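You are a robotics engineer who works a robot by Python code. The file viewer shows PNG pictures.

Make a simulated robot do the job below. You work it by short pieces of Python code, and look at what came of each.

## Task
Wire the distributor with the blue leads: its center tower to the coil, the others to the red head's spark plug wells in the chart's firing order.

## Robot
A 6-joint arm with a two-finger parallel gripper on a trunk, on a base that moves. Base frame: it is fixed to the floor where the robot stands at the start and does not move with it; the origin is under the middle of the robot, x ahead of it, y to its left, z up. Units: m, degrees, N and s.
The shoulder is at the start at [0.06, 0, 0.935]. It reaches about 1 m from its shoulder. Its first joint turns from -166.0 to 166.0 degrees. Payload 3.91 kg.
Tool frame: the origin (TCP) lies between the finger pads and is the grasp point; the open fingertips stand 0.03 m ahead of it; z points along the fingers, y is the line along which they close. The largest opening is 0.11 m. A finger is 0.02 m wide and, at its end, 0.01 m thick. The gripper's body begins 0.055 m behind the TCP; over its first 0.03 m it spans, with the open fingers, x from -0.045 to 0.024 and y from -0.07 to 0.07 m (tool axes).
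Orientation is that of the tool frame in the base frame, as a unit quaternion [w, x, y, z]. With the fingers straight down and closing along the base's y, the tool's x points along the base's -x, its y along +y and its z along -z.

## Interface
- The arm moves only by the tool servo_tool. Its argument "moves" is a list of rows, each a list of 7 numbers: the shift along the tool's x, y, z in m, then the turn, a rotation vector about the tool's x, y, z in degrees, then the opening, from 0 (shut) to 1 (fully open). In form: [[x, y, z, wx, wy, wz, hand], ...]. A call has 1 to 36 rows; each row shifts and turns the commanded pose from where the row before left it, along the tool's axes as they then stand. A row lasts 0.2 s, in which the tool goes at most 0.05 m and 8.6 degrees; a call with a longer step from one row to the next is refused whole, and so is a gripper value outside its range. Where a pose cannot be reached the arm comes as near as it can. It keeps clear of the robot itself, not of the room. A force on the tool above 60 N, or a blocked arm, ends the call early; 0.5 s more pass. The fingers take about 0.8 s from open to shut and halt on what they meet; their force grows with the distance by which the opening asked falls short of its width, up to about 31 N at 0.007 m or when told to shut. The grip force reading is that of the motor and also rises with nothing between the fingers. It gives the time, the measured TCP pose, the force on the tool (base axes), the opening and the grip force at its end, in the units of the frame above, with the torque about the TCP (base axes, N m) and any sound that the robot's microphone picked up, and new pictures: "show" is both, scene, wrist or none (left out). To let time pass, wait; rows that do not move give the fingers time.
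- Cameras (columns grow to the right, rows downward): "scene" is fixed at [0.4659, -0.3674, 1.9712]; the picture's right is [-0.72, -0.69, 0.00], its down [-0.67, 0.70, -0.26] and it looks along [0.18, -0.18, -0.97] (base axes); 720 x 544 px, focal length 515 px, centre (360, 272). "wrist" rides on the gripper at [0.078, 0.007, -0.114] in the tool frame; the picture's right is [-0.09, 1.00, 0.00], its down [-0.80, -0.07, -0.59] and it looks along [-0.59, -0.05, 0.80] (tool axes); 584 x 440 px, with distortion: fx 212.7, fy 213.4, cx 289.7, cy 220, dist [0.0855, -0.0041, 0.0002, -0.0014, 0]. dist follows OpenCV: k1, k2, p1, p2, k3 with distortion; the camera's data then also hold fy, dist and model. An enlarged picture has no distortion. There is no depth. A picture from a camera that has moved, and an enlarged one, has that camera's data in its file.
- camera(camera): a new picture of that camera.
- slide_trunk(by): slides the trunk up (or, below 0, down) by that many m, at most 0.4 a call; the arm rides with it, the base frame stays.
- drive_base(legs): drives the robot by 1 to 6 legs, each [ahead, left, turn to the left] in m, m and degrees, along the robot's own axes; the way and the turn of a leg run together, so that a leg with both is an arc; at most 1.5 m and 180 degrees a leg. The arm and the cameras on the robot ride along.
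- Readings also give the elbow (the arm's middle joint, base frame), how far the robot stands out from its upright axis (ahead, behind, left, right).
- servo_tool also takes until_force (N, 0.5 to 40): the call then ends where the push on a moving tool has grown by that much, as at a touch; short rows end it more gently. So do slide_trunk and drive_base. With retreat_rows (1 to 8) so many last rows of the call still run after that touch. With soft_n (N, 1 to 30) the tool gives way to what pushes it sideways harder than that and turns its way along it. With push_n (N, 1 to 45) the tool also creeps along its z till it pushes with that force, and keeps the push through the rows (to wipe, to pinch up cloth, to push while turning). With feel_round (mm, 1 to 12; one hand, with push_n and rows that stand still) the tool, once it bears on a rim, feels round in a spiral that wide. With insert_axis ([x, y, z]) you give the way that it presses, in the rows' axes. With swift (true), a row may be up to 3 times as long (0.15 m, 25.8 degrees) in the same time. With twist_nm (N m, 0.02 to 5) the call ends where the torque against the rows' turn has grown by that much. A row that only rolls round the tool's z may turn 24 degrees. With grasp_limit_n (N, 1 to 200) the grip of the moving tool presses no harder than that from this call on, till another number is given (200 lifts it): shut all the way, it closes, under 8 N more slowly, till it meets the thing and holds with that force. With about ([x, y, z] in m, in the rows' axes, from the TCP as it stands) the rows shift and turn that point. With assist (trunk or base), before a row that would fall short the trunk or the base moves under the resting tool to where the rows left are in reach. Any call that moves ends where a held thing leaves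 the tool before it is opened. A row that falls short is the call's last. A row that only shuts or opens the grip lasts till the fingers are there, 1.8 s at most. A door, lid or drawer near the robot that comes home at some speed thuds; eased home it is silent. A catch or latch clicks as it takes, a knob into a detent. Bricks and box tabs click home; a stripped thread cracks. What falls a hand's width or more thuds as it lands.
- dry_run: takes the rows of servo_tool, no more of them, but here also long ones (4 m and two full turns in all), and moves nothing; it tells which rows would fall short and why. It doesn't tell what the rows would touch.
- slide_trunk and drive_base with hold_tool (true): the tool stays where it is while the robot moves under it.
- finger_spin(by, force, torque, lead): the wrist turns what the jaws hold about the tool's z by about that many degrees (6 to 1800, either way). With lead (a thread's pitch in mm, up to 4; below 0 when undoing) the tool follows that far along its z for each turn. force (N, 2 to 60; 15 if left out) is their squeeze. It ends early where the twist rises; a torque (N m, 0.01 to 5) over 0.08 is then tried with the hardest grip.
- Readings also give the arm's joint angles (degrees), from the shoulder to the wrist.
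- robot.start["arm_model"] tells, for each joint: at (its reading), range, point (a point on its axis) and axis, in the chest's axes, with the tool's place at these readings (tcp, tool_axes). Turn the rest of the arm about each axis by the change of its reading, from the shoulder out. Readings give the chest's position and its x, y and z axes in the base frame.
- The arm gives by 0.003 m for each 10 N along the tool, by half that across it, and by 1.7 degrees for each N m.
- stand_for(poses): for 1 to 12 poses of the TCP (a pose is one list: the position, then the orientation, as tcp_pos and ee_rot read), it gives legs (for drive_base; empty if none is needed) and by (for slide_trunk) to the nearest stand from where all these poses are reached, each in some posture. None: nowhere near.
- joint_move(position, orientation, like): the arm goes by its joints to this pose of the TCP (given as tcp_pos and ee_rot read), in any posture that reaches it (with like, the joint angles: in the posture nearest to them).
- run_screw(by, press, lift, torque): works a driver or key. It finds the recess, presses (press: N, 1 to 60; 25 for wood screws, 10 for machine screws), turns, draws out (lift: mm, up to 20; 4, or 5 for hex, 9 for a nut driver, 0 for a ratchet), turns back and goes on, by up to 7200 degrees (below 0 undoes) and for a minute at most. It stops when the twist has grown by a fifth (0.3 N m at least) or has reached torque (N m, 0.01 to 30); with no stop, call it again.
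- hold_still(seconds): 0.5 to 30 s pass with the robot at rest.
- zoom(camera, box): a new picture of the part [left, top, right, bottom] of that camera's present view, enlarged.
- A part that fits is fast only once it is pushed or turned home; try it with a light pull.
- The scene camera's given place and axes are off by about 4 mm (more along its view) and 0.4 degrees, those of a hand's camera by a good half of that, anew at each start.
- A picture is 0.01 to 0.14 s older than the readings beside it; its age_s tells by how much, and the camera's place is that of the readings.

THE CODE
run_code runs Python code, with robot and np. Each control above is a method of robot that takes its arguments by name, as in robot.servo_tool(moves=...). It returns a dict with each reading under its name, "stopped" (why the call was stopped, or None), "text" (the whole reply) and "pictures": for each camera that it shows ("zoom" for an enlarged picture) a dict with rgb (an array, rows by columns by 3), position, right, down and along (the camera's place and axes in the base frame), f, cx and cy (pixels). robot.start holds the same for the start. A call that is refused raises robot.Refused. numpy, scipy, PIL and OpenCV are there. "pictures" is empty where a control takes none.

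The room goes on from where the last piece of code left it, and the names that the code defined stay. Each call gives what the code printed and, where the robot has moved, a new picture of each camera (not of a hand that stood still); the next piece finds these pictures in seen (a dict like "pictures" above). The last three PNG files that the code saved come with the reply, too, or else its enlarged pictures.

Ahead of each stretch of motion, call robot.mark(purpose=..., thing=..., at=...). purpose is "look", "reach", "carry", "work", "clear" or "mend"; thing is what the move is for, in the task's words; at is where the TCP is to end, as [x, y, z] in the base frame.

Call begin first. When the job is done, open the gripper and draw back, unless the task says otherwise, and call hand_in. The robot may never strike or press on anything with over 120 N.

Request:
begin()

```text
The code runs in /workdir/runs/start0.
clock: 0.0
tcp_pos: [0.2196, -0.3787, 1.1884]
ee_rot: [0.0, 0.0, 1.0, 0.0]
wrist_force: [-1.2, 0.1, 1.1]
moment: [-0.02, -0.03, 0.01]
gripper_width: 0.1101
grasp_force: 0.1
joint angles: [57.9, 12.4, 0.0, 65.4, 0.0, 102.3, -57.9]
elbow: [0.0822, -0.0388, 1.366]
trunk travel left (down, up): [-0.35, 0.19]
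robot x, y, heading: [0.0004, 0.0012, -0.1]
stands out: [0.326, 0.28, 0.28, 0.45]
chest position: [-0.0001, -0.0003, 0.9346]
chest axes: [[1.0, 0.0, 0.0], [0.0, 1.0, 0.001], [0.0, -0.001, 1.0]]
at 0 s; pictures: scene, wrist
```

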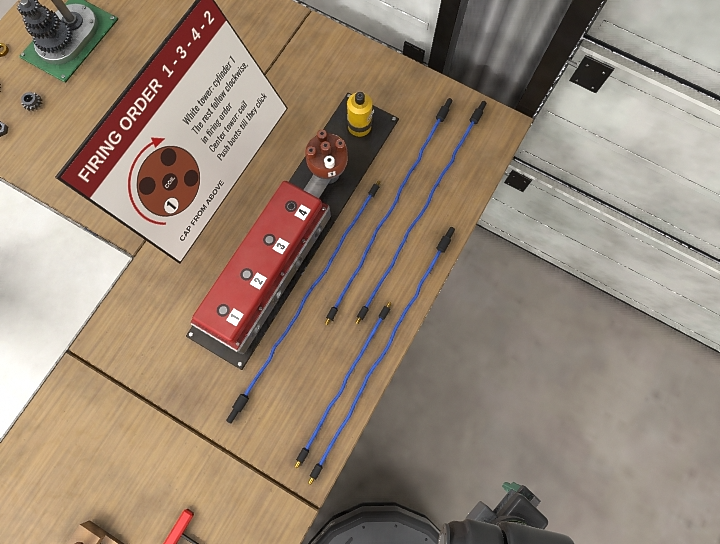

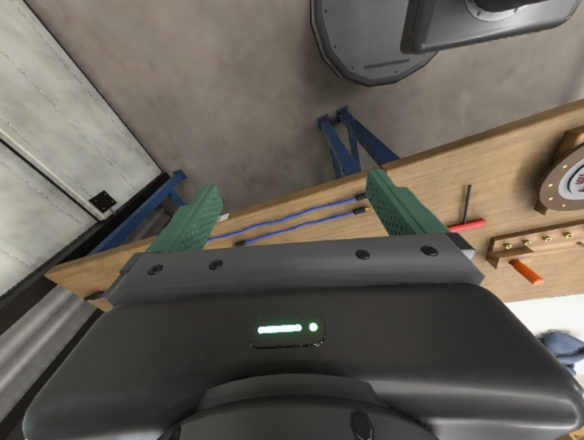

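```python
from PIL import Image
import json
print({k:(v if k not in('pictures',) else '...') for k,v in robot.start.items()})
for k,v in robot.start['pictures'].items():
    print(k,{a:b for a,b in v.items() if a!='rgb'})
def Z(cam,box,name):
    r=robot.zoom(camera=cam,box=box)
    p=r['pictures']['zoom']
    Image.fromarray(p['rgb']).save(name)
    print(name,p['rgb'].shape,{a:b for a,b in p.items() if a!='rgb'})
    return p
z1=Z('scene',[50,0,310,270],'z1.png')
z2=Z('scene',[280,80,410,210],'z2.png')
z3=Z('scene',[170,170,380,380],'z3.png')
```

```text
{'stopped': None, 'text': 'clock: 0.0\ntcp_pos: [0.2196, -0.3787, 1.1884]\nee_rot: [0.0, 0.0, 1.0, 0.0]\nwrist_force: [-1.2, 0.1, 1.1]\nmoment: [-0.02, -0.03, 0.01]\ngripper_width: 0.1101\ngrasp_force: 0.1\njoint angles: [57.9, 12.4, 0.0, 65.4, 0.0, 102.3, -57.9]\nelbow: [0.0822, -0.0388, 1.366]\ntrunk travel left (down, up): [-0.35, 0.19]\nrobot x, y, heading: [0.0004, 0.0012, -0.1]\nstands out: [0.326, 0.28, 0.28, 0.45]\nchest position: [-0.0001, -0.0003, 0.9346]\nchest axes: [[1.0, 0.0, 0.0], [0.0, 1.0, 0.001], [0.0, -0.001, 1.0]]', 'clock': 0.0, 'tcp_pos': [0.2196, -0.3787, 1.1884], 'ee_rot': [0.0, 0.0, 1.0, 0.0], 'wrist_force': [-1.2, 0.1, 1.1], 'moment': [-0.02, -0.03, 0.01], 'gripper_width': 0.1101, 'grasp_force': 0.1, 'joint angles': [57.9, 12.4, 0.0, 65.4, 0.0, 102.3, -57.9], 'elbow': [0.0822, -0.0388, 1.366], 'trunk travel left (down, up)': [-0.35, 0.19], 'robot x, y, heading': [0.0004, 0.0012, -0.1], 'stands out': [0.326, 0.28, 0.28, 0.45], 'chest position': [-0.0001, -0.0003, 0.9346], 'chest axes': [[1.0, 0.0, 0.0], [0.0, 1.0, 0.001], [0.0, -0.001, 1.0]], 'pictures': '...', 'arm_model': {'at': [57.94, 12.39, 0.0, 65.35, 0.0, 102.25, -57.94], 'range': [[-164.0, 164.0], [-84.0, 118.0], [0.0, 0.0], [2.0, 152.0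], [-164.0, 164.0], [-115.0, 115.0], [-172.0, 172.0]], 'point': [[0.06, 0.0007, -0.1799], [0.06, 0.0009, 0.0001], [0.0747, -0.0224, 0.1261], [0.0831, -0.0355, 0.4309], [0.1485, -0.1399, 0.4066], [0.2203, -0.3772, 0.4588], [0.2203, -0.3772, 0.3888]], 'axis': [[0.0, -0.001, -1.0], [0.8475, 0.5308, -0.0005], [0.0, 0.0, 0.0], [0.8475, 0.5308, -0.0005], [0.5187, -0.828, 0.2131], [0.8475, 0.5308, -0.0006], [-0.0001, -0.001, -1.0]], 'slides': [False, False, False, False, False, False, False], 'tcp': [0.2203, -0.3774, 0.2538], 'tool_axes': [[-1.0, 0.0001, 0.0001], [0.0001, 1.0, -0.001], [-0.0001, -0.001, -1.0]]}}
scene {'position': array([ 0.4659, -0.3674,  1.9712]), 'right': array([-0.7231, -0.6908,  0.    ]), 'down': array([-0.6679,  0.699 , -0.2555]), 'along': array([ 0.1765, -0.1848, -0.9668]), 'f': 514.7, 'cx': 360.0, 'cy': 272.0, 'age_s': 0.041}
wrist {'position': array([ 0.143 , -0.3715,  1.3015]), 'right': array([0.0878, 0.9961, 0.0017]), 'down': array([ 0.8015, -0.0716,  0.5937]), 'along': array([ 0.5916, -0.0508, -0.8047]), 'f': 212.7, 'cx': 289.7, 'cy': 220.0, 'fy': 213.4, 'dist': array([ 0.0855, -0.0041,  0.0002, -0.0014,  0.    ]), 'model': 'radial', 'age_s': 0.026}
z1.png (544, 720, 3) {'position': array([ 0.4659, -0.3674,  1.9712]), 'right': array([-0.7231, -0.6908,  0.    ]), 'down': array([-0.6679,  0.699 , -0.2555]), 'along': array([ 0.1765, -0.1848, -0.9668]), 'f': 1037.1, 'cx': 722.7, 'cy': 548.0, 'age_s': 0.041}
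z2.png (544, 720, 3) {'position': array([ 0.4659, -0.3674,  1.9712]), 'right': array([-0.7231, -0.6908,  0.    ]), 'down': array([-0.6679,  0.699 , -0.2555]), 'along': array([ 0.1765, -0.1848, -0.9668]), 'f': 2154.0, 'cx': 422.8, 'cy': 803.4, 'age_s': 0.041}
z3.png (544, 720, 3) {'position': array([ 0.4659, -0.3674,  1.9712]), 'right': array([-0.7231, -0.6908,  0.    ]), 'down': array([-0.6679,  0.699 , -0.2555]), 'along': array([ 0.1765, -0.1848, -0.9668]), 'f': 1333.4, 'cx': 580.2, 'cy': 264.2, 'age_s': 0.041}
at 0 s; pictures: z1.png, z2.png, z3.png
```

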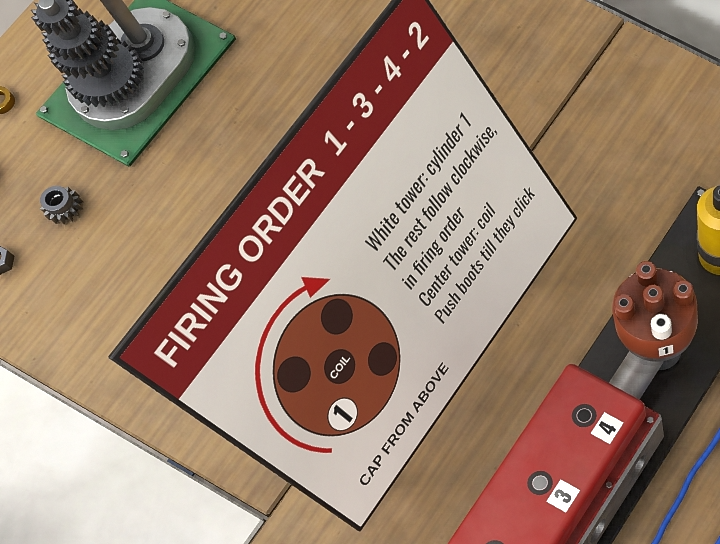

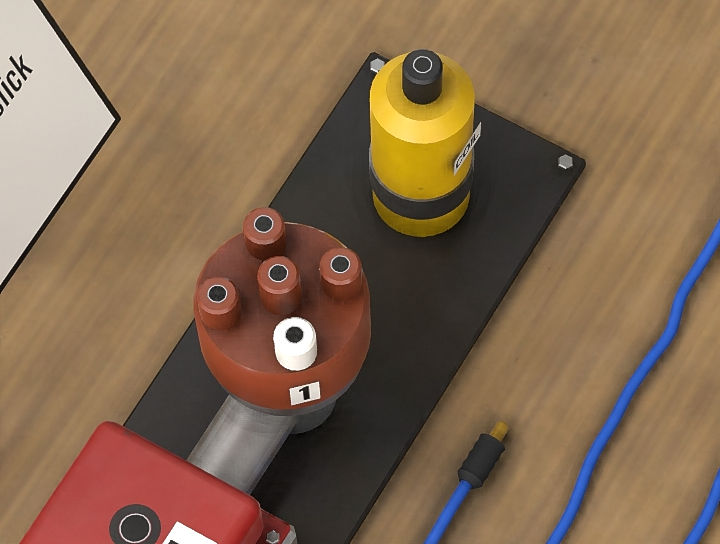

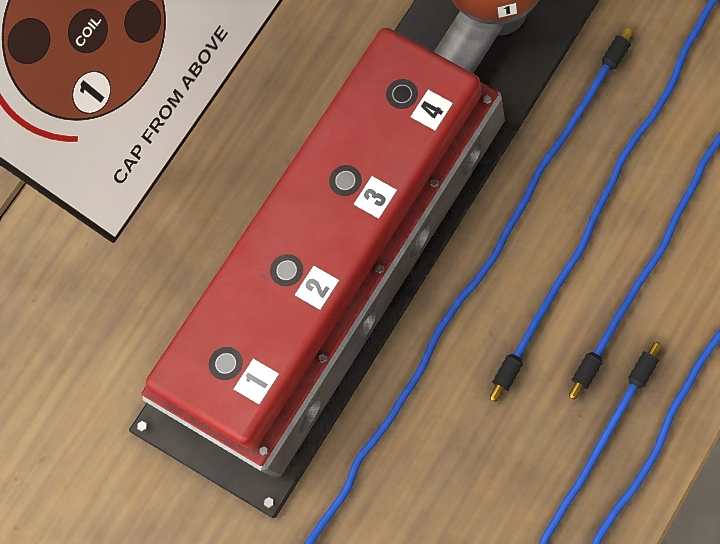

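```python
z4=Z('scene',[410,85,510,160],'z4.png')
z5=Z('scene',[205,380,345,490],'z5.png')
z6=Z('scene',[310,270,410,345],'z6.png')
```

```text
z4.png (544, 720, 3) {'position': array([ 0.4659, -0.3674,  1.9712]), 'right': array([-0.7231, -0.6908,  0.    ]), 'down': array([-0.6679,  0.699 , -0.2555]), 'along': array([ 0.1765, -0.1848, -0.9668]), 'f': 3706.2, 'cx': -360.0, 'cy': 1348.4, 'age_s': 0.041}
z5.png (544, 720, 3) {'position': array([ 0.4659, -0.3674,  1.9712]), 'right': array([-0.7231, -0.6908,  0.    ]), 'down': array([-0.6679,  0.699 , -0.2555]), 'along': array([ 0.1765, -0.1848, -0.9668]), 'f': 2545.7, 'cx': 780.4, 'cy': -534.1, 'age_s': 0.041}
z6.png (544, 720, 3) {'position': array([ 0.4659, -0.3674,  1.9712]), 'right': array([-0.7231, -0.6908,  0.    ]), 'down': array([-0.6679,  0.699 , -0.2555]), 'along': array([ 0.1765, -0.1848, -0.9668]), 'f': 3706.2, 'cx': 360.0, 'cy': 16.4, 'age_s': 0.041}
at 0 s; pictures: z4.png, z5.png, z6.png
```

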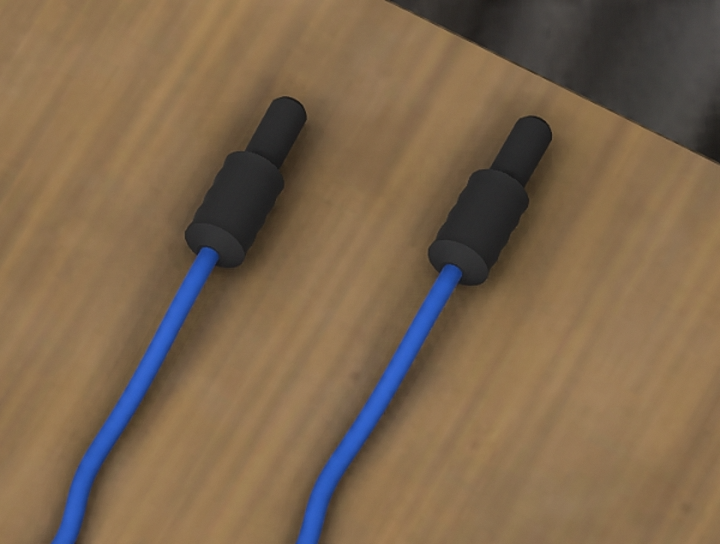

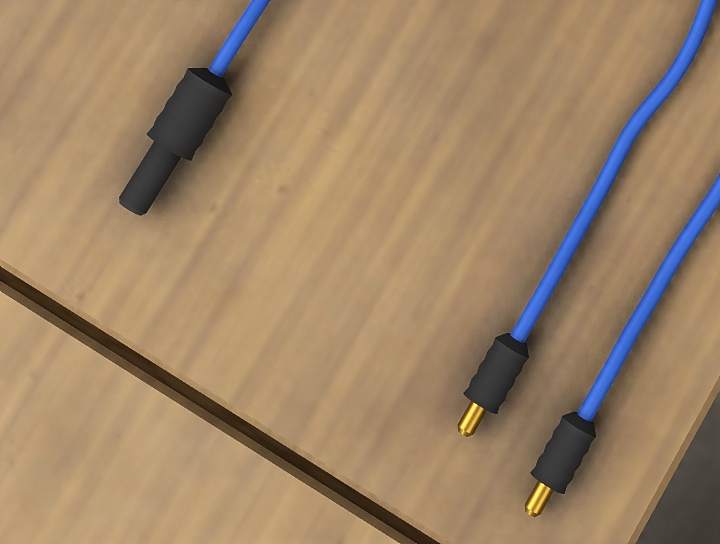

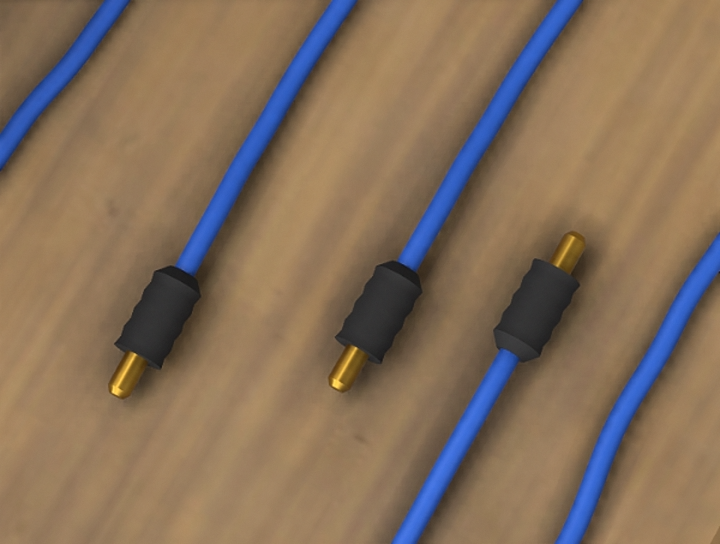

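```python
z7=Z('scene',[350,170,470,260],'z7.png')
z8=Z('scene',[200,180,340,280],'z8.png')
z9=Z('scene',[170,260,290,380],'z9.png')
```

```text
z7.png (544, 720, 3) {'position': array([ 0.4659, -0.3674,  1.9712]), 'right': array([-0.7231, -0.6908,  0.    ]), 'down': array([-0.6679,  0.699 , -0.2555]), 'along': array([ 0.1765, -0.1848, -0.9668]), 'f': 3088.5, 'cx': 60.0, 'cy': 614.0, 'age_s': 0.041}
z8.png (544, 720, 3) {'position': array([ 0.4659, -0.3674,  1.9712]), 'right': array([-0.7231, -0.6908,  0.    ]), 'down': array([-0.6679,  0.699 , -0.2555]), 'along': array([ 0.1765, -0.1848, -0.9668]), 'f': 2647.3, 'cx': 822.9, 'cy': 488.0, 'age_s': 0.041}
z9.png (544, 720, 3) {'position': array([ 0.4659, -0.3674,  1.9712]), 'right': array([-0.7231, -0.6908,  0.    ]), 'down': array([-0.6679,  0.699 , -0.2555]), 'along': array([ 0.1765, -0.1848, -0.9668]), 'f': 2333.5, 'cx': 949.3, 'cy': 54.4, 'age_s': 0.041}
at 0 s; pictures: z7.png, z8.png, z9.png
```

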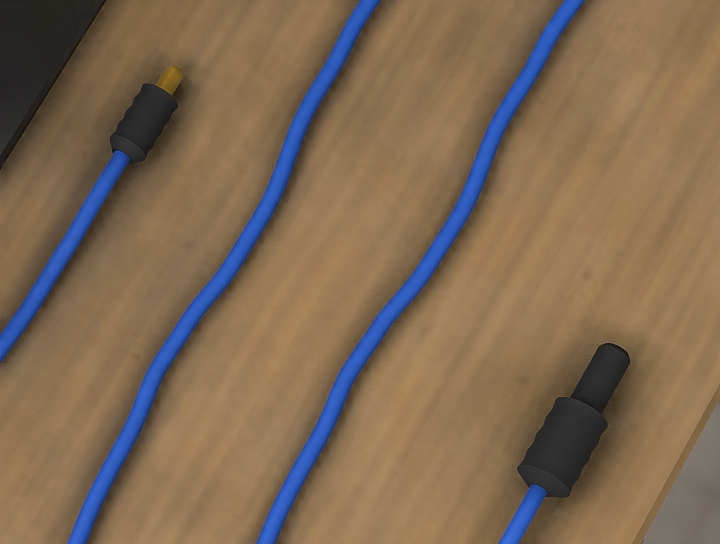

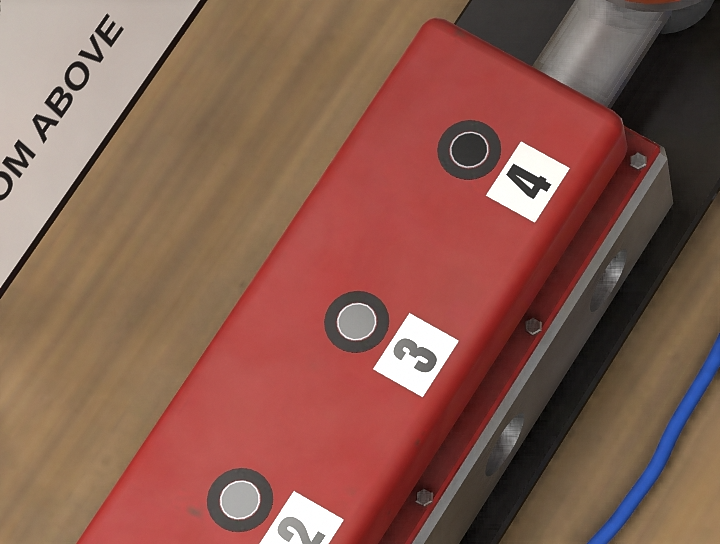

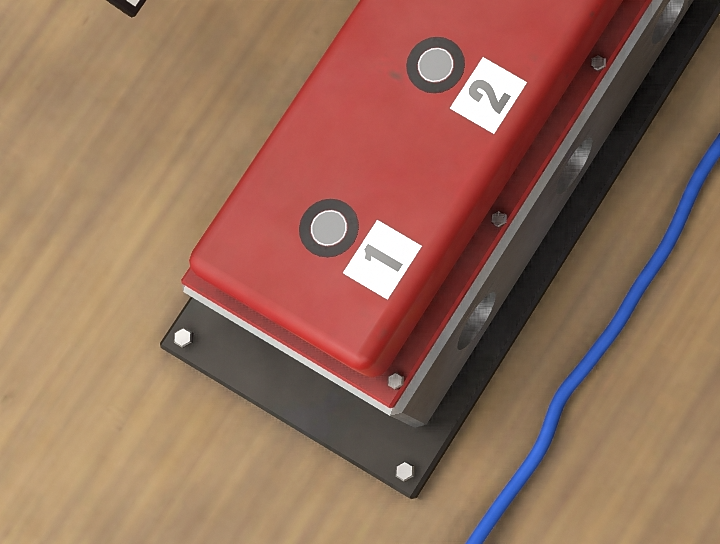

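```python
w1=Z('wrist',[300,170,400,245],'w1.png')
w2=Z('wrist',[190,190,290,265],'w2.png')
w3=Z('wrist',[30,220,170,330],'w3.png')
```

```text
w1.png (443, 584, 3) {'position': array([ 0.143 , -0.3715,  1.3015]), 'right': array([0.0878, 0.9961, 0.0017]), 'down': array([ 0.8015, -0.0716,  0.5937]), 'along': array([ 0.5916, -0.0508, -0.8047]), 'f': 1264.3, 'cx': -60.0, 'cy': 294.9, 'age_s': 0.026}
w2.png (443, 584, 3) {'position': array([ 0.143 , -0.3715,  1.3015]), 'right': array([0.0878, 0.9961, 0.0017]), 'down': array([ 0.8015, -0.0716,  0.5937]), 'along': array([ 0.5916, -0.0508, -0.8047]), 'f': 1264.3, 'cx': 581.7, 'cy': 177.2, 'age_s': 0.026}
w3.png (443, 584, 3) {'position': array([ 0.143 , -0.3715,  1.3015]), 'right': array([0.0878, 0.9961, 0.0017]), 'down': array([ 0.8015, -0.0716,  0.5937]), 'along': array([ 0.5916, -0.0508, -0.8047]), 'f': 897.7, 'cx': 1029.8, 'cy': 0.2, 'age_s': 0.026}
at 0 s; pictures: w1.png, w2.png, w3.png
```

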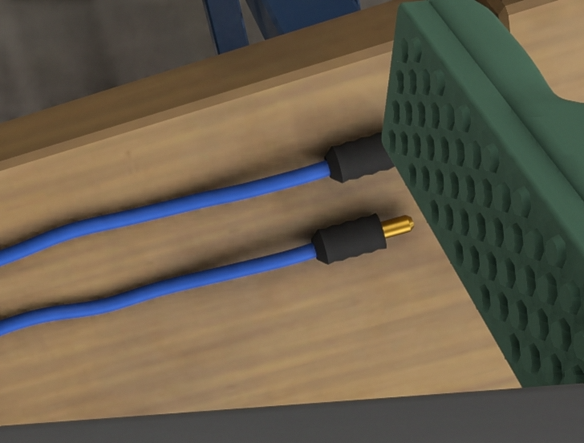

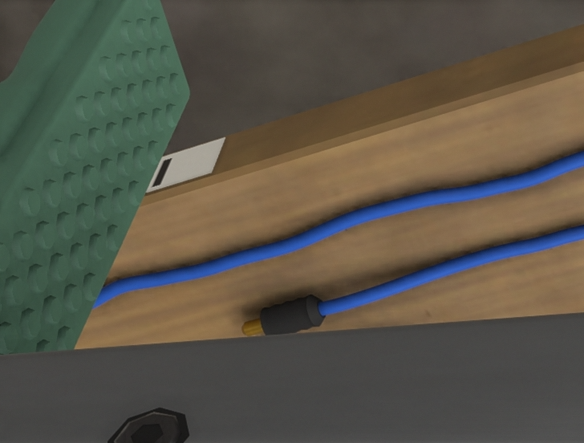

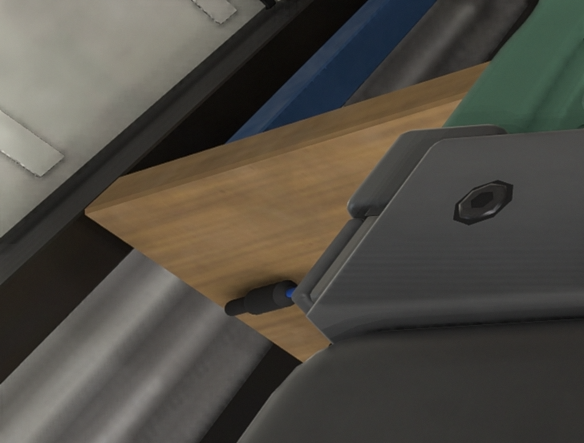

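```python
import cv2
from scipy.spatial.transform import Rotation as Rot
np.set_printoptions(precision=4,suppress=True,linewidth=150)
def ray(p,uv):
    u,v=uv
    if 'dist' in p and p.get('dist') is not None:
        K=np.array([[p['f'],0,p['cx']],[0,p.get('fy',p['f']),p['cy']],[0,0,1]])
        x,y=cv2.undistortPoints(np.array([[[u,v]]],float),K,np.array(p['dist'],float))[0,0]
    else:
        x=(u-p['cx'])/p['f'];y=(v-p['cy'])/p['f']
    d=x*np.array(p['right'])+y*np.array(p['down'])+np.array(p['along'])
    return np.array(p['position'],float),d/np.linalg.norm(d)
def onz(p,uv,z):
    o,d=ray(p,uv);return o+d*(z-o[2])/d[2]
def tri(*obs):
    A=np.zeros((3,3));b=np.zeros(3);rs=[ray(*o) for o in obs]
    for o,d in rs:
        M=np.eye(3)-np.outer(d,d);A+=M;b+=M@o
    X=np.linalg.solve(A,b)
    return X,np.array([np.linalg.norm(np.cross(X-o,d)) for o,d in rs])
def proj(p,X):
    q=np.array(X)-p['position'];x=q@p['right'];y=q@p['down'];z=q@p['along']
    x/=z;y/=z
    if 'dist' in p and p.get('dist') is not None:
        k1,k2,p1,p2,k3=p['dist'];r2=x*x+y*y;s=1+k1*r2+k2*r2*r2
        x,y=x*s+2*p1*x*y+p2*(r2+2*x*x),y*s+p1*(r2+2*y*y)+2*p2*x*y
    return np.array([p['cx']+p['f']*x,p['cy']+p.get('fy',p['f'])*y])
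print('D tip',tri((z5,(466,434)),(w1,(413,223))))
print('D neck',tri((z5,(518,339)),(w1,(315,250))))
print('E neck',tri((z5,(586,417)),(w1,(329,169))))
print('D2 tip',tri((z6,(576,234)),(w2,(243,329))))
print('D2 neck',tri((z6,(508,353)),(w2,(322,309))))
print('C tip',tri((z4,(536,122)),(w3,(227,310))))
print('C neck',tri((z4,(452,269)),(w3,(290,293))))
S=robot.start['pictures']['scene']
print('corner',tri((S,(531,119)),(w3,(85,212))))
```

```text
D tip (array([ 0.4781, -0.1851,  0.8172]), array([0.002, 0.002]))
D neck (array([ 0.4896, -0.2277,  0.8164]), array([0.0015, 0.0015]))
E neck (array([ 0.4461, -0.2255,  0.8164]), array([0.0016, 0.0016]))
D2 tip (array([ 0.577 , -0.5836,  0.8222]), array([0.0009, 0.0009]))
D2 neck (array([ 0.5667, -0.5406,  0.8224]), array([0.0004, 0.0004]))
C tip (array([ 0.752 , -1.1166,  0.8378]), array([0.0001, 0.0001]))
C neck (array([ 0.7369, -1.0536,  0.8354]), array([0.0008, 0.0008]))
corner (array([ 0.6384, -1.1713,  0.8225]), array([0.002, 0.002]))
at 0 s; pictures: none, as the robot has not moved
```

```python
zt=0.811
ends={ # pic, tip, shoulder, neck
'A_pin':(z7,(175,69),(162,92),(122,155),0.008),
'A_big':(z5,(131,210),(170,148),(216,73),0.011),
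'B_big':(z4,(291,102),(259,168),(208,252),0.011),
'C_big':(z4,(536,121),(504,186),(452,270),0.011),
'B_pin':(z6,(117,397),(138,355),(186,271),0.008),
'C_pin':(z6,(336,391),(358,350),(407,265),0.008),
'D_pin1':(z6,(577,233),(557,272),(508,353),0.008),
'D_pin2':(z5,(464,435),(479,405),(518,339),0.008),
'E_pin':(z5,(531,515),(546,485),(586,417),0.008),
'E_big':(z7,(614,348),(584,412),(538,490),0.011)}
for k,(p,t,s,n,r) in ends.items():
    T,Sh,N=[onz(p,q,zt+r) for q in (t,s,n)]
    d=T-N
    print(k,T,Sh,N,'len',np.linalg.norm(T-Sh).round(4),np.linalg.norm(Sh-N).round(4),'dir',np.degrees(np.arctan2(d[1],d[0])).round(1))
pl=[onz(z9,(161,345),zt+0.005),onz(z9,(416,494),zt+0.005),onz(z2,(585,161),zt+0.005),onz(z2,(372,52),zt+0.005)]
print(np.array(pl))
c0=(pl[0]+pl[1])/2;c1=(pl[2]+pl[3])/2
ax=(c1-c0)/np.linalg.norm(c1-c0);print(ax,np.degrees(np.arctan2(ax[1],ax[0])))
nrm=np.array([-ax[1],ax[0],0])
def oncl(p,uv):
    o,d=ray(p,uv);t=((c0-o)@nrm)/(d@nrm);return o+t*d
for k,p,uv in [('w1',z9,(329,228)),('w2',z9,(435,65)),('w3',z8,(356.5,321.5)),('w4',z8,(469,150)),('cen',z2,(278,273)),('coil',z2,(422,64))]:
    print(k,oncl(p,uv))
print('sign',[onz(S,q,zt) for q in [(181,263),(287,108)]])
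print('table edge',[onz(S,q,zt) for q in [(531,119),(319,509)]])
```

```text
A_pin [ 0.8002 -0.7848  0.819 ] [ 0.7971 -0.7738  0.819 ] [ 0.79   -0.7427  0.819 ] len 0.0114 0.0319 dir -76.3
A_big [ 0.6488 -0.1514  0.822 ] [ 0.6556 -0.1808  0.822 ] [ 0.6644 -0.2164  0.822 ] len 0.0301 0.0367 dir 103.5
B_big [ 0.8235 -1.0735  0.822 ] [ 0.8143 -1.0459  0.822 ] [ 0.8054 -1.0089  0.822 ] len 0.029 0.0382 dir -74.3
C_big [ 0.7562 -1.1272  0.822 ] [ 0.7477 -1.0998  0.822 ] [ 0.7394 -1.0622  0.822 ] len 0.0288 0.0385 dir -75.5
B_pin [ 0.6461 -0.446   0.819 ] [ 0.6507 -0.46    0.819 ] [ 0.6585 -0.4895  0.819 ] len 0.0147 0.0306 dir 105.9
C_pin [ 0.5978 -0.4947  0.819 ] [ 0.6018 -0.5088  0.819 ] [ 0.6094 -0.5392  0.819 ] len 0.0147 0.0312 dir 104.5
D_pin1 [ 0.5775 -0.5838  0.819 ] [ 0.5736 -0.5703  0.819 ] [ 0.5671 -0.5407  0.819 ] len 0.0141 0.0303 dir -76.4
D_pin2 [ 0.479  -0.1864  0.819 ] [ 0.483  -0.1993  0.819 ] [ 0.4899 -0.2296  0.819 ] len 0.0134 0.0311 dir 104.1
E_pin [ 0.4359 -0.1837  0.819 ] [ 0.4397 -0.1964  0.819 ] [ 0.4466 -0.2274  0.819 ] len 0.0133 0.0317 dir 103.7
E_big [ 0.5928 -0.8161  0.822 ] [ 0.5838 -0.788   0.822 ] [ 0.5757 -0.7516  0.822 ] len 0.0295 0.0373 dir -75.2
[[ 0.8564 -0.2105  0.816 ]
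 [ 0.7117 -0.2482  0.816 ]
 [ 0.8826 -0.945   0.816 ]
 [ 1.0273 -0.9101  0.816 ]]
[ 0.2377 -0.9713  0.    ] -76.24668103189114
w1 [ 0.8046 -0.3134  0.9245]
w2 [ 0.8256 -0.3991  0.9251]
w3 [ 0.8467 -0.4853  0.9246]
w4 [ 0.8677 -0.5711  0.924 ]
cen [ 0.9031 -0.7159  0.9567]
coil [ 0.9389 -0.8619  0.9472]
sign [array([ 0.996 , -0.3153,  0.811 ]), array([ 1.1104, -0.773 ,  0.811 ])]
table edge [array([ 0.6415, -1.1776,  0.811 ]), array([ 0.3873, -0.1619,  0.811 ])]
at 0 s; pictures: none, as the robot has not moved
```

```python
g1=Z('wrist',[135,165,255,270],'g1.png')
g2=Z('wrist',[350,155,490,270],'g2.png')
g3=Z('scene',[430,460,580,544],'g3.png')
th=np.radians(13.75);U=np.array([np.cos(th),np.sin(th),0]);V=np.array([-np.sin(th),np.cos(th),0]);ZZ=np.array([0,0,1.])
def uvz(X):X=np.array(X);return np.array([X@U,X@V,X[2]])
def W(u,v,z):return u*U+v*V+z*ZZ
print('wall',uvz(onz(S,(478,224),0)),uvz(onz(S,(719,350),0)))
for k,uv in dict(white=(294,334),t3=(217,293),t4=(263,223),t2=(340,264),c=(278,273)).items():print(k,uvz(onz(z2,uv,0.9567)))
for k,uv in dict(a=(395,405),b=(427,420)).items():print(k,uvz(onz(z9,uv,0.89)))
print('sign top',[uvz(onz(S,(57,179),z)) for z in (1.05,1.1,1.15)],uvz(onz(S,(181,263),zt)))
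```

```text
g1.png (443, 584, 3) {'position': array([ 0.143 , -0.3715,  1.3015]), 'right': array([0.0878, 0.9961, 0.0017]), 'down': array([ 0.8015, -0.0716,  0.5937]), 'along': array([ 0.5916, -0.0508, -0.8047]), 'f': 906.7, 'cx': 681.3, 'cy': 231.7, 'age_s': 0.026}
g2.png (443, 584, 3) {'position': array([ 0.143 , -0.3715,  1.3015]), 'right': array([0.0878, 0.9961, 0.0017]), 'down': array([ 0.8015, -0.0716,  0.5937]), 'along': array([ 0.5916, -0.0508, -0.8047]), 'f': 831.3, 'cx': -193.4, 'cy': 249.9, 'age_s': 0.026}
g3.png (544, 720, 3) {'position': array([ 0.4659, -0.3674,  1.9712]), 'right': array([-0.7231, -0.6908,  0.    ]), 'down': array([-0.6679,  0.699 , -0.2555]), 'along': array([ 0.1765, -0.1848, -0.9668]), 'f': 2470.8, 'cx': -336.0, 'cy': -761.6, 'age_s': 0.041}
wall [ 0.3106 -1.3331  0.    ] [-0.7131 -1.3354  0.    ]
white [ 0.682  -0.8842  0.9567]
t3 [ 0.7287 -0.8843  0.9567]
t4 [ 0.7288 -0.931   0.9567]
t2 [ 0.6818 -0.9306  0.9567]
c [ 0.7071 -0.91    0.9567]
a [ 0.6458 -0.4429  0.89  ]
b [ 0.6292 -0.4445  0.89  ]
sign top [array([ 1.0905, -0.5466,  1.05  ]), array([ 1.0512, -0.5424,  1.1   ]), array([ 1.0118, -0.5381,  1.15  ])] [ 0.8925 -0.543   0.811 ]
at 0 s; pictures: g1.png, g2.png, g3.png
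```

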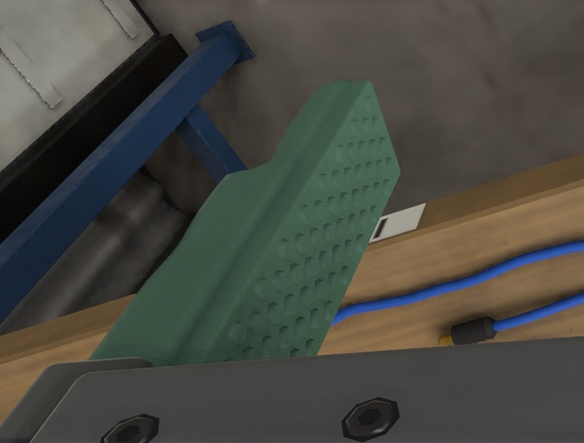

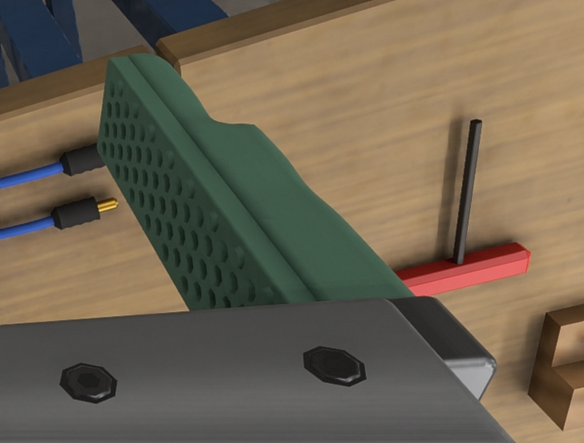

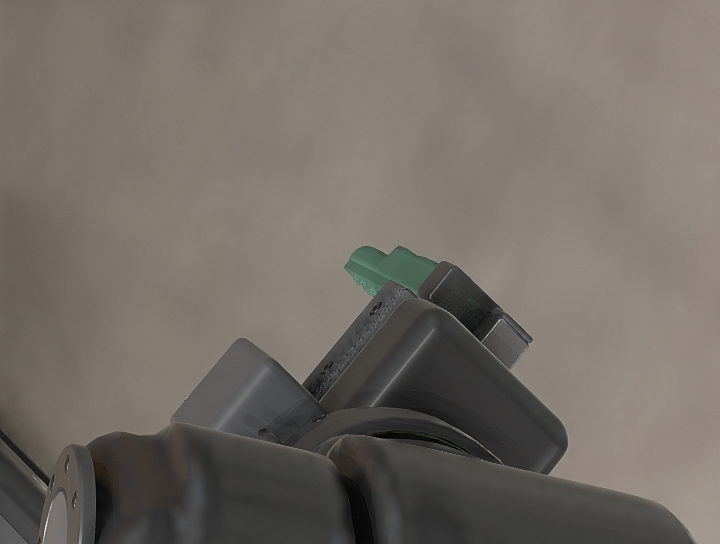

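```python
def Rq(q):return Rot.from_quat([q[1],q[2],q[3],q[0]]).as_matrix()
def qR(R):
    q=Rot.from_matrix(R).as_quat();return [q[3],q[0],q[1],q[2]]
R0=Rq(robot.start['ee_rot']);P0=np.array(robot.start['tcp_pos'])
def intool(p,uv,P,R,axis,val):
    o,d=ray(p,uv);o=R.T@(o-P);d=R.T@d;return o+d*(val-o[axis])/d[axis]
for uv in [(371,81),(400,173),(318,355),(205,361)]:print('L',intool(g1,uv,P0,R0,1,-0.055))
for uv in [(109,57),(97,149),(190,310),(275,304)]:print('R',intool(g2,uv,P0,R0,1,0.055))
for uv in [(335,82),(272,161),(226,175),(165,255),(92,358)]:print('Lout',intool(g1,uv,P0,R0,0,0.01))
for uv in [(155,56),(213,120),(255,125),(310,190),(412,294)]:print('Rout',intool(g2,uv,P0,R0,0,0.01))
Wp=robot.start['pictures']['wrist']
for uv in [(122,272),(470,245)]:print('rail',intool(Wp,uv,P0,R0,0,0.024))
for uv in [(100,312),(485,287),(25,420),(584,375)]:print('body',intool(Wp,uv,P0,R0,0,0.034))
am=robot.start['arm_model']
idx=[0,1,3,4,5,6]
AX=np.array([am['axis'][i] for i in idx]);AX/=np.linalg.norm(AX,axis=1)[:,None]
PT=np.array([am['point'][i] for i in idx]);Q0=np.array([am['at'][i] for i in idx]);RG=np.array([am['range'][i] for i in idx])
T0=np.array(am['tcp']);TA=np.array(am['tool_axes']).T
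def fk(q):
    R=np.eye(3);t=np.zeros(3);axs=[];pts=[]
    for i in range(6):
        a=R@AX[i];p=R@PT[i]+t;axs.append(a);pts.append(p)
        Ri=Rot.from_rotvec(a*np.radians(q[i]-Q0[i])).as_matrix()
        R=Ri@R;t=Ri@(t-p)+p
    return R@T0+t,R@TA,np.array(axs),np.array(pts)
def ik(P,R,q,base):
    # base: (x,y,z,heading deg)
    Rb=Rot.from_euler('z',base[3],degrees=True).as_matrix()
    P=Rb.T@(P-np.array(base[:3]));R=Rb.T@R;q=np.array(q,float)
    for it in range(100):
        p,r,a,pt=fk(q)
        e=np.r_[P-p,0.3*Rot.from_matrix(R@r.T).as_rotvec()]
        if np.linalg.norm(e)<1e-4:break
        J=np.vstack([np.cross(a,p-pt).T,0.3*a.T])
        dq=np.degrees(J.T@np.linalg.solve(J@J.T+1e-5*np.eye(6),e))
        q+=dq*min(1,10/np.abs(dq).max())
    return q,np.linalg.norm(e)
print(fk(np.zeros(6)))
```

```text
L [ 0.0065 -0.055   0.0349]
L [-0.0131 -0.055   0.0346]
L [-0.0134 -0.055  -0.015 ]
L [ 0.0064 -0.055  -0.0364]
R [0.0129 0.055  0.0241]
R [-0.0054  0.055   0.0238]
R [-0.0052  0.055  -0.0229]
R [ 0.0111  0.055  -0.0408]
Lout [ 0.01   -0.0584  0.0282]
Lout [ 0.01   -0.0601  0.0028]
Lout [ 0.01   -0.066  -0.0003]
Lout [ 0.01   -0.0662 -0.0195]
Lout [ 0.01   -0.0658 -0.0386]
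Rout [0.01   0.065  0.0291]
Rout [0.01   0.0657 0.0042]
Rout [0.01   0.0711 0.0016]
Rout [ 0.01    0.0705 -0.0171]
Rout [ 0.01    0.0712 -0.0394]
rail [ 0.024  -0.0529 -0.0637]
rail [ 0.024   0.0593 -0.0615]
body [ 0.034  -0.0388 -0.0843]
body [ 0.034   0.0443 -0.0835]
body [ 0.034  -0.0368 -0.1012]
body [ 0.034   0.0464 -0.0981]
(array([ 0.0601, -0.0632,  0.9952]), array([[ 1.    ,  0.    ,  0.0002],
       [-0.    ,  1.    ,  0.001 ],
       [-0.0002, -0.001 ,  1.    ]]), array([[ 0.    , -0.001 , -1.    ],
       [ 0.    ,  1.    , -0.001 ],
       [ 0.    ,  1.    , -0.001 ],
       [ 0.0001,  0.001 ,  1.    ],
       [ 0.0001,  1.    , -0.001 ],
       [ 0.0002,  0.001 ,  1.    ]]), array([[ 0.06  ,  0.0007, -0.1799],
       [ 0.06  ,  0.0009,  0.0001],
       [ 0.01  ,  0.0013,  0.4302],
       [ 0.06  ,  0.0015,  0.5453],
       [ 0.0601, -0.0634,  0.7902],
       [ 0.0601, -0.0633,  0.8602]]))
at 0 s; pictures: none, as the robot has not moved
```

```python
def toolR(t,n,al):
    t=np.array(t,float);t/=np.linalg.norm(t);n=np.array(n,float);n=n-(n@t)*t;n/=np.linalg.norm(n)
    a=np.radians(al);x=np.sin(a)*t+np.cos(a)*n;z=np.cos(a)*t-np.sin(a)*n
    return np.column_stack([x,np.cross(z,x),z])
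def hdir(b):b=np.radians(b);return -U*np.cos(b)+V*np.sin(b)
def gp(al,h,s):
    # point on the plug axis in tool coords: h above the low fingertip corner, s along the axis
    a=np.radians(al);t=np.array([np.sin(a),0,np.cos(a)]);n=np.array([np.cos(a),0,-np.sin(a)])
    c=np.array([-0.01,0,0.03]);return (c@n+h)*n+s*t
def interp(Pa,Ra,Pb,Rb,n):
    w=Rot.from_matrix(Rb@Ra.T).as_rotvec()
    return [(Pa+(Pb-Pa)*k/n,Rot.from_rotvec(w*k/n).as_matrix()@Ra) for k in range(1,n+1)]
def follow(poses,q,base):
    out=[]
    for P,R in poses:
        q,e=ik(P,R,q,base);out.append(np.r_[q,e])
    return np.array(out)
al=55
Ge=gp(al,0.0065,0.028)
def pose(X,t,n):
    R=toolR(t,n,al);return X-R@Ge,R
picks={'A_big':(0.593,-0.332,1),'A_pin':(0.593,-0.941,-1),'B_pin':(0.522,-0.6,1),'B_big':(0.544,-1.21,-1),'C_big':(0.465,-1.246,-1),'D2':(0.421,-0.308,1),'E_big':(0.381,-0.9,-1),'E_pin':(0.38,-0.295,1)}
for bv,bz in [(-0.75,0.935),(-0.75,1.05),(-0.75,0.85)]:
    b=W(-0.01,bv,bz);base=(b[0],b[1],b[2],13.75);print('base',bv,bz)
    for k,(u,v,sg) in picks.items():
        P,R=pose(W(u,v,0.819),sg*V,ZZ)
        q,e=ik(P,R,[0,40,80,0,60,-90*sg],base);q2,e2=ik(P,R,[0,40,80,0,60,90*sg],base)
        print(k,q.round(0),round(e,3),q2.round(0),round(e2,3))
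    for k,(u,v,z) in dict(w1=(0.707,-0.496,0.925),w4=(0.707,-0.762,0.925),c=(0.707,-0.91,0.957),coil=(0.707,-1.061,0.947)).items():
        for be in (-60,-30,0,30,60):
            P,R=pose(W(u,v,z),-ZZ,hdir(be));q,e=ik(P,R,[0,40,60,0,30,0],base)
            print(k,be,q.round(0),round(e,3))
```

```text
base -0.75 0.935
A_big [-31.  52.  61.  38.  53. 102.] 0.0 [-31.  52.  61.  38.  53. 102.] 0.0
A_pin [ -0.  48.  86. -44.  56. -62.] 0.0 [ -0.  48.  86. -44.  56. -62.] 0.0
B_pin [-6. 39. 87. 42. 58. 72.] 0.0 [-6. 39. 87. 42. 58. 72.] 0.0
B_big [ 28.  52.  77. -48.  43. -85.] 0.0 [ 28.  52.  77. -48.  43. -85.] 0.0
C_big [ 36.  48.  87. -53.  35. -84.] 0.0 [ 36.  48.  87. -53.  35. -84.] 0.0
D2 [-44.  40.  86.  44.  37. 102.] 0.0 [-44.  40.  86.  44.  37. 102.] 0.0
E_big [ -6.  30. 125. -54.  44. -38.] 0.0 [ -6.  30. 125. -54.  44. -38.] 0.0
E_pin [-49.  38.  90.  44.  33. 105.] 0.0 [-49.  38.  90.  44.  33. 105.] 0.0
w1 -60 [-12.  43.  65.  58.  45. -81.] 0.0
w1 -30 [-24.  38.  78.  29.  10. -32.] 0.0
w1 0 [-28.  41.  89. -94.  23. 112.] 0.0
w1 30 [-38.  49.  73. -67.  55. 108.] 0.0
w1 60 [-40.  62.  46. -54.  87. 110.] 0.0
w4 -60 [ 14.  46.  61.  58.  68. -95.] 0.0
w4 -30 [  9.  36.  77.  62.  36. -82.] 0.0
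w4 0 [-6. 34. 93. -6. -1.  9.] 0.035
w4 30 [ -9.  38.  95. -91.  31. 117.] 0.0
w4 60 [-18.  47.  78. -65.  62. 114.] 0.0
c -60 [ 27.  51.  45.  55.  84. -94.] 0.0
c -30 [ 24.  39.  66.  57.  52. -82.] 0.0
c 0 [ 13.  33.  79.  39.  17. -46.] 0.0
c 30 [  8.  35.  94. -95.  18. 109.] 0.0
c 60 [ -3.  42.  80. -69.  51. 106.] 0.0
coil -60 [ 38.  65.  20.  55.  99. -90.] 0.0
coil -30 [ 36.  50.  49.  56.  66. -84.] 0.0
coil 0 [ 30.  41.  66.  50.  32. -63.] 0.0
coil 30 [  26.   40.   86. -110.    3.  112.] 0.0
coil 60 [ 13.  45.  77. -73.  39. 100.] 0.0
base -0.75 1.05
A_big [-31.  63.  61.  44.  45.  92.] 0.0 [-31.  63.  61.  44.  45.  92.] 0.0
A_pin [  1.  60.  87. -52.  46. -49.] 0.0 [  1.  60.  87. -52.  46. -49.] 0.0
B_pin [-6. 53. 87. 50. 49. 59.] 0.0 [-6. 53. 87. 50. 49. 59.] 0.0
B_big [ 29.  63.  80. -61.  35. -69.] 0.0 [ 29.  63.  80. -61.  35. -69.] 0.0
C_big [ 38.  60.  89. -75.  28. -61.] 0.0 [ 38.  60.  89. -75.  28. -61.] 0.0
D2 [-43.  53.  85.  59.  30.  83.] 0.0 [-43.  53.  85.  59.  30.  83.] 0.0
E_big [ -0.  49. 127. -85.  35.  -6.] 0.0 [ -0.  49. 127. -85.  35.  -6.] 0.0
E_pin [-47.  51.  89.  63.  26.  82.] 0.0 [-47.  51.  89.  63.  26.  82.] 0.0
w1 -60 [-11.  53.  67.  70.  41. -98.] 0.0
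w1 -30 [-18.  48.  77.  89.  10. -96.] 0.0
w1 0 [ -24.   52.   91. -126.   25.  143.] 0.0
w1 30 [-37.  58.  77. -77.  51. 123.] 0.0
w1 60 [-40.  70.  50. -55.  81. 120.] 0.0
w4 -60 [  15.   55.   64.   63.   62. -107.] 0.0
w4 -30 [  11.   47.   79.   81.   33. -105.] 0.0
w4 0 [ -6.  46.  92.  21. -13. -17.] 0.0
w4 30 [  -6.   49.   98. -116.   33.  143.] 0.0
w4 60 [-17.  56.  81. -73.  57. 129.] 0.0
c -60 [  27.   59.   50.   57.   77. -104.] 0.0
c -30 [ 25.  49.  70.  67.  47. -98.] 0.0
c 0 [ 18.  43.  81.  81.  15. -91.] 0.0
c 30 [  13.   46.   96. -137.   20.  148.] 0.0
c 60 [ -1.  52.  86. -82.  47. 125.] 0.0
coil -60 [  37.   71.   26.   54.   92. -100.] 0.0
coil -30 [ 37.  58.  53.  61.  60. -95.] 0.0
coil 0 [ 31.  50.  69.  69.  27. -86.] 0.0
coil 30 [  29.   49.   76.  136.   -1. -136.] 0.0
coil 60 [ 15.  54.  82. -92.  36. 122.] 0.0
base -0.75 0.85
A_big [-32.  46.  58.  34.  61. 108.] 0.0 [-32.  46.  58.  34.  61. 108.] 0.0
A_pin [ -0.  41.  81. -39.  64. -70.] 0.0 [ -0.  41.  81. -39.  64. -70.] 0.0
B_pin [-7. 31. 83. 39. 66. 80.] 0.0 [-7. 31. 83. 39. 66. 80.] 0.0
B_big [ 28.  45.  73. -40.  51. -95.] 0.0 [ 28.  45.  73. -40.  51. -95.] 0.0
C_big [ 35.  41.  82. -42.  44. -97.] 0.0 [ 35.  41.  82. -42.  44. -97.] 0.0
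D2 [-45.  32.  83.  35.  44. 114.] 0.0 [-45.  32.  83.  35.  44. 114.] 0.0
E_big [ -7.  18. 119. -42.  57. -55.] 0.0 [ -7.  18. 119. -42.  57. -55.] 0.0
E_pin [-50.  29.  87.  35.  41. 118.] 0.0 [-50.  29.  87.  35.  41. 118.] 0.0
w1 -60 [-13.  38.  60.  51.  51. -69.] 0.0
w1 -30 [-25.  32.  75.  14.  18. -16.] 0.0
w1 0 [-31.  35.  83. -67.  27.  84.] 0.0
w1 30 [-38.  44.  67. -61.  61.  96.] 0.0
w1 60 [-40.  59.  39. -54.  94. 102.] 0.0
w4 -60 [ 14.  40.  56.  55.  74. -86.] 0.0
w4 -30 [  8.  30.  73.  50.  41. -66.] 0.0
w4 0 [ -5.  27.  91. -32.   8.  35.] 0.0
w4 30 [-12.  31.  89. -71.  35.  95.] 0.0
w4 60 [-18.  41.  72. -60.  68. 103.] 0.0
c -60 [ 27.  47.  39.  55.  90. -85.] 0.0
c -30 [ 23.  34.  60.  51.  58. -71.] 0.0
c 0 [ 12.  27.  75.  24.  25. -29.] 0.0
c 30 [  4.  29.  86. -60.  25.  74.] 0.0
c 60 [ -4.  37.  73. -61.  57.  93.] 0.0
coil -60 [ 38.  63.  10.  58. 106. -80.] 0.0
coil -30 [ 36.  46.  43.  52.  72. -75.] 0.0
coil 0 [ 29.  36.  61.  39.  38. -50.] 0.0
coil 30 [ 18.  34.  76. -34.  18.  40.] 0.0
coil 60 [ 11.  40.  70. -60.  45.  84.] 0.0
at 0 s; pictures: none, as the robot has not moved
```

```python
b=W(-0.01,-0.75,0);dth=13.85
leg=Rot.from_euler('z',-dth/2+0.1,degrees=True).apply(b-np.array([0.0004,0.0012,0]))/np.sinc(np.radians(dth/2)/np.pi)
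print(leg)
endp=b+Rot.from_euler('z',13.75,degrees=True).apply(P0)
robot.mark(purpose='reach',thing='blue leads',at=endp.round(3).tolist())
r=robot.drive_base(legs=[[float(leg[0]),float(leg[1]),dth]])
print(r['text'])
```

```text
[ 0.0802 -0.7487  0.    ]
clock: 4.0
tcp_pos: [0.4641, -1.0311, 1.1886]
ee_rot: [0.0, -0.116, 0.993, 0.001]
wrist_force: [-0.3, 0.6, -0.2]
moment: [0.03, 0.04, -0.02]
gripper_width: 0.1101
grasp_force: 0.1
joint angles: [57.9, 12.3, 0.0, 65.3, 0.0, 102.4, -57.9]
elbow: [0.2529, -0.7313, 1.368]
trunk travel left (down, up): [-0.35, 0.19]
robot x, y, heading: [0.1624, -0.7148, 13.4]
stands out: [0.326, 0.28, 0.28, 0.449]
chest position: [0.1625, -0.7149, 0.9342]
chest axes: [[0.9727, 0.2322, 0.0], [-0.2322, 0.9727, 0.0007], [0.0002, -0.0007, 1.0]]
at 4 s; pictures: scene, wrist
```

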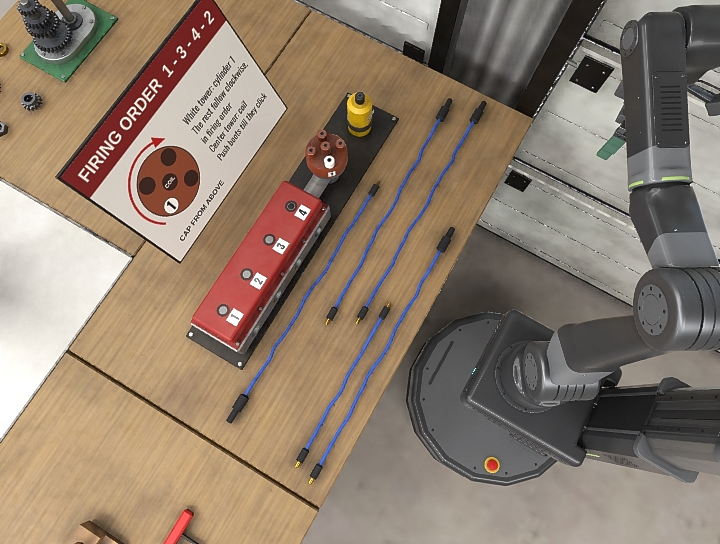

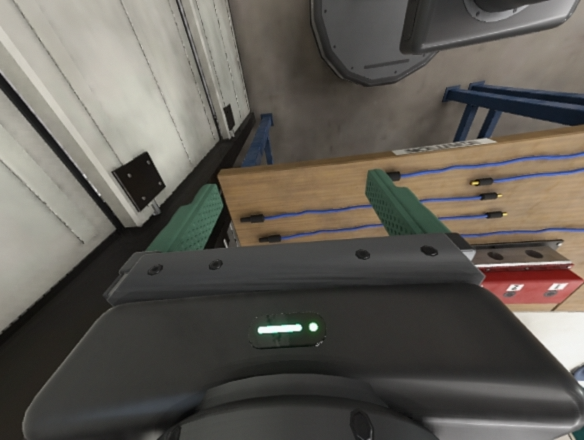

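```python
def grid(ps,name,cols=2):
    ims=[p['rgb'] if isinstance(p,dict) else p for p in ps]
    h=max(i.shape[0] for i in ims);w=max(i.shape[1] for i in ims)
    rows=(len(ims)+cols-1)//cols;o=np.zeros((rows*h,cols*w,3),np.uint8)
    for k,i in enumerate(ims):o[k//cols*h:k//cols*h+i.shape[0],k%cols*w:k%cols*w+i.shape[1]]=i
    Image.fromarray(o).save(name)
def Z(cam,box,name=None):
    r=robot.zoom(camera=cam,box=[float(x) for x in box]);p=r['pictures']['zoom'];p['cam']=cam
    if name:Image.fromarray(p['rgb']).save(name)
    return p
for p in (z1,z2,z3,z4,z5,z6,z7,z8,z9,g3,S):p['cam']='scene'
for p in (w1,w2,w3,g1,g2,Wp):p['cam']='wrist'
w4=Z('wrist',[210,175,310,250],'w4.png')
w5=Z('wrist',[445,160,535,228],'w5.png')
w6=Z('wrist',[475,235,584,317],'w6.png')
```

```text
at 4 s; pictures: w4.png, w5.png, w6.png
```

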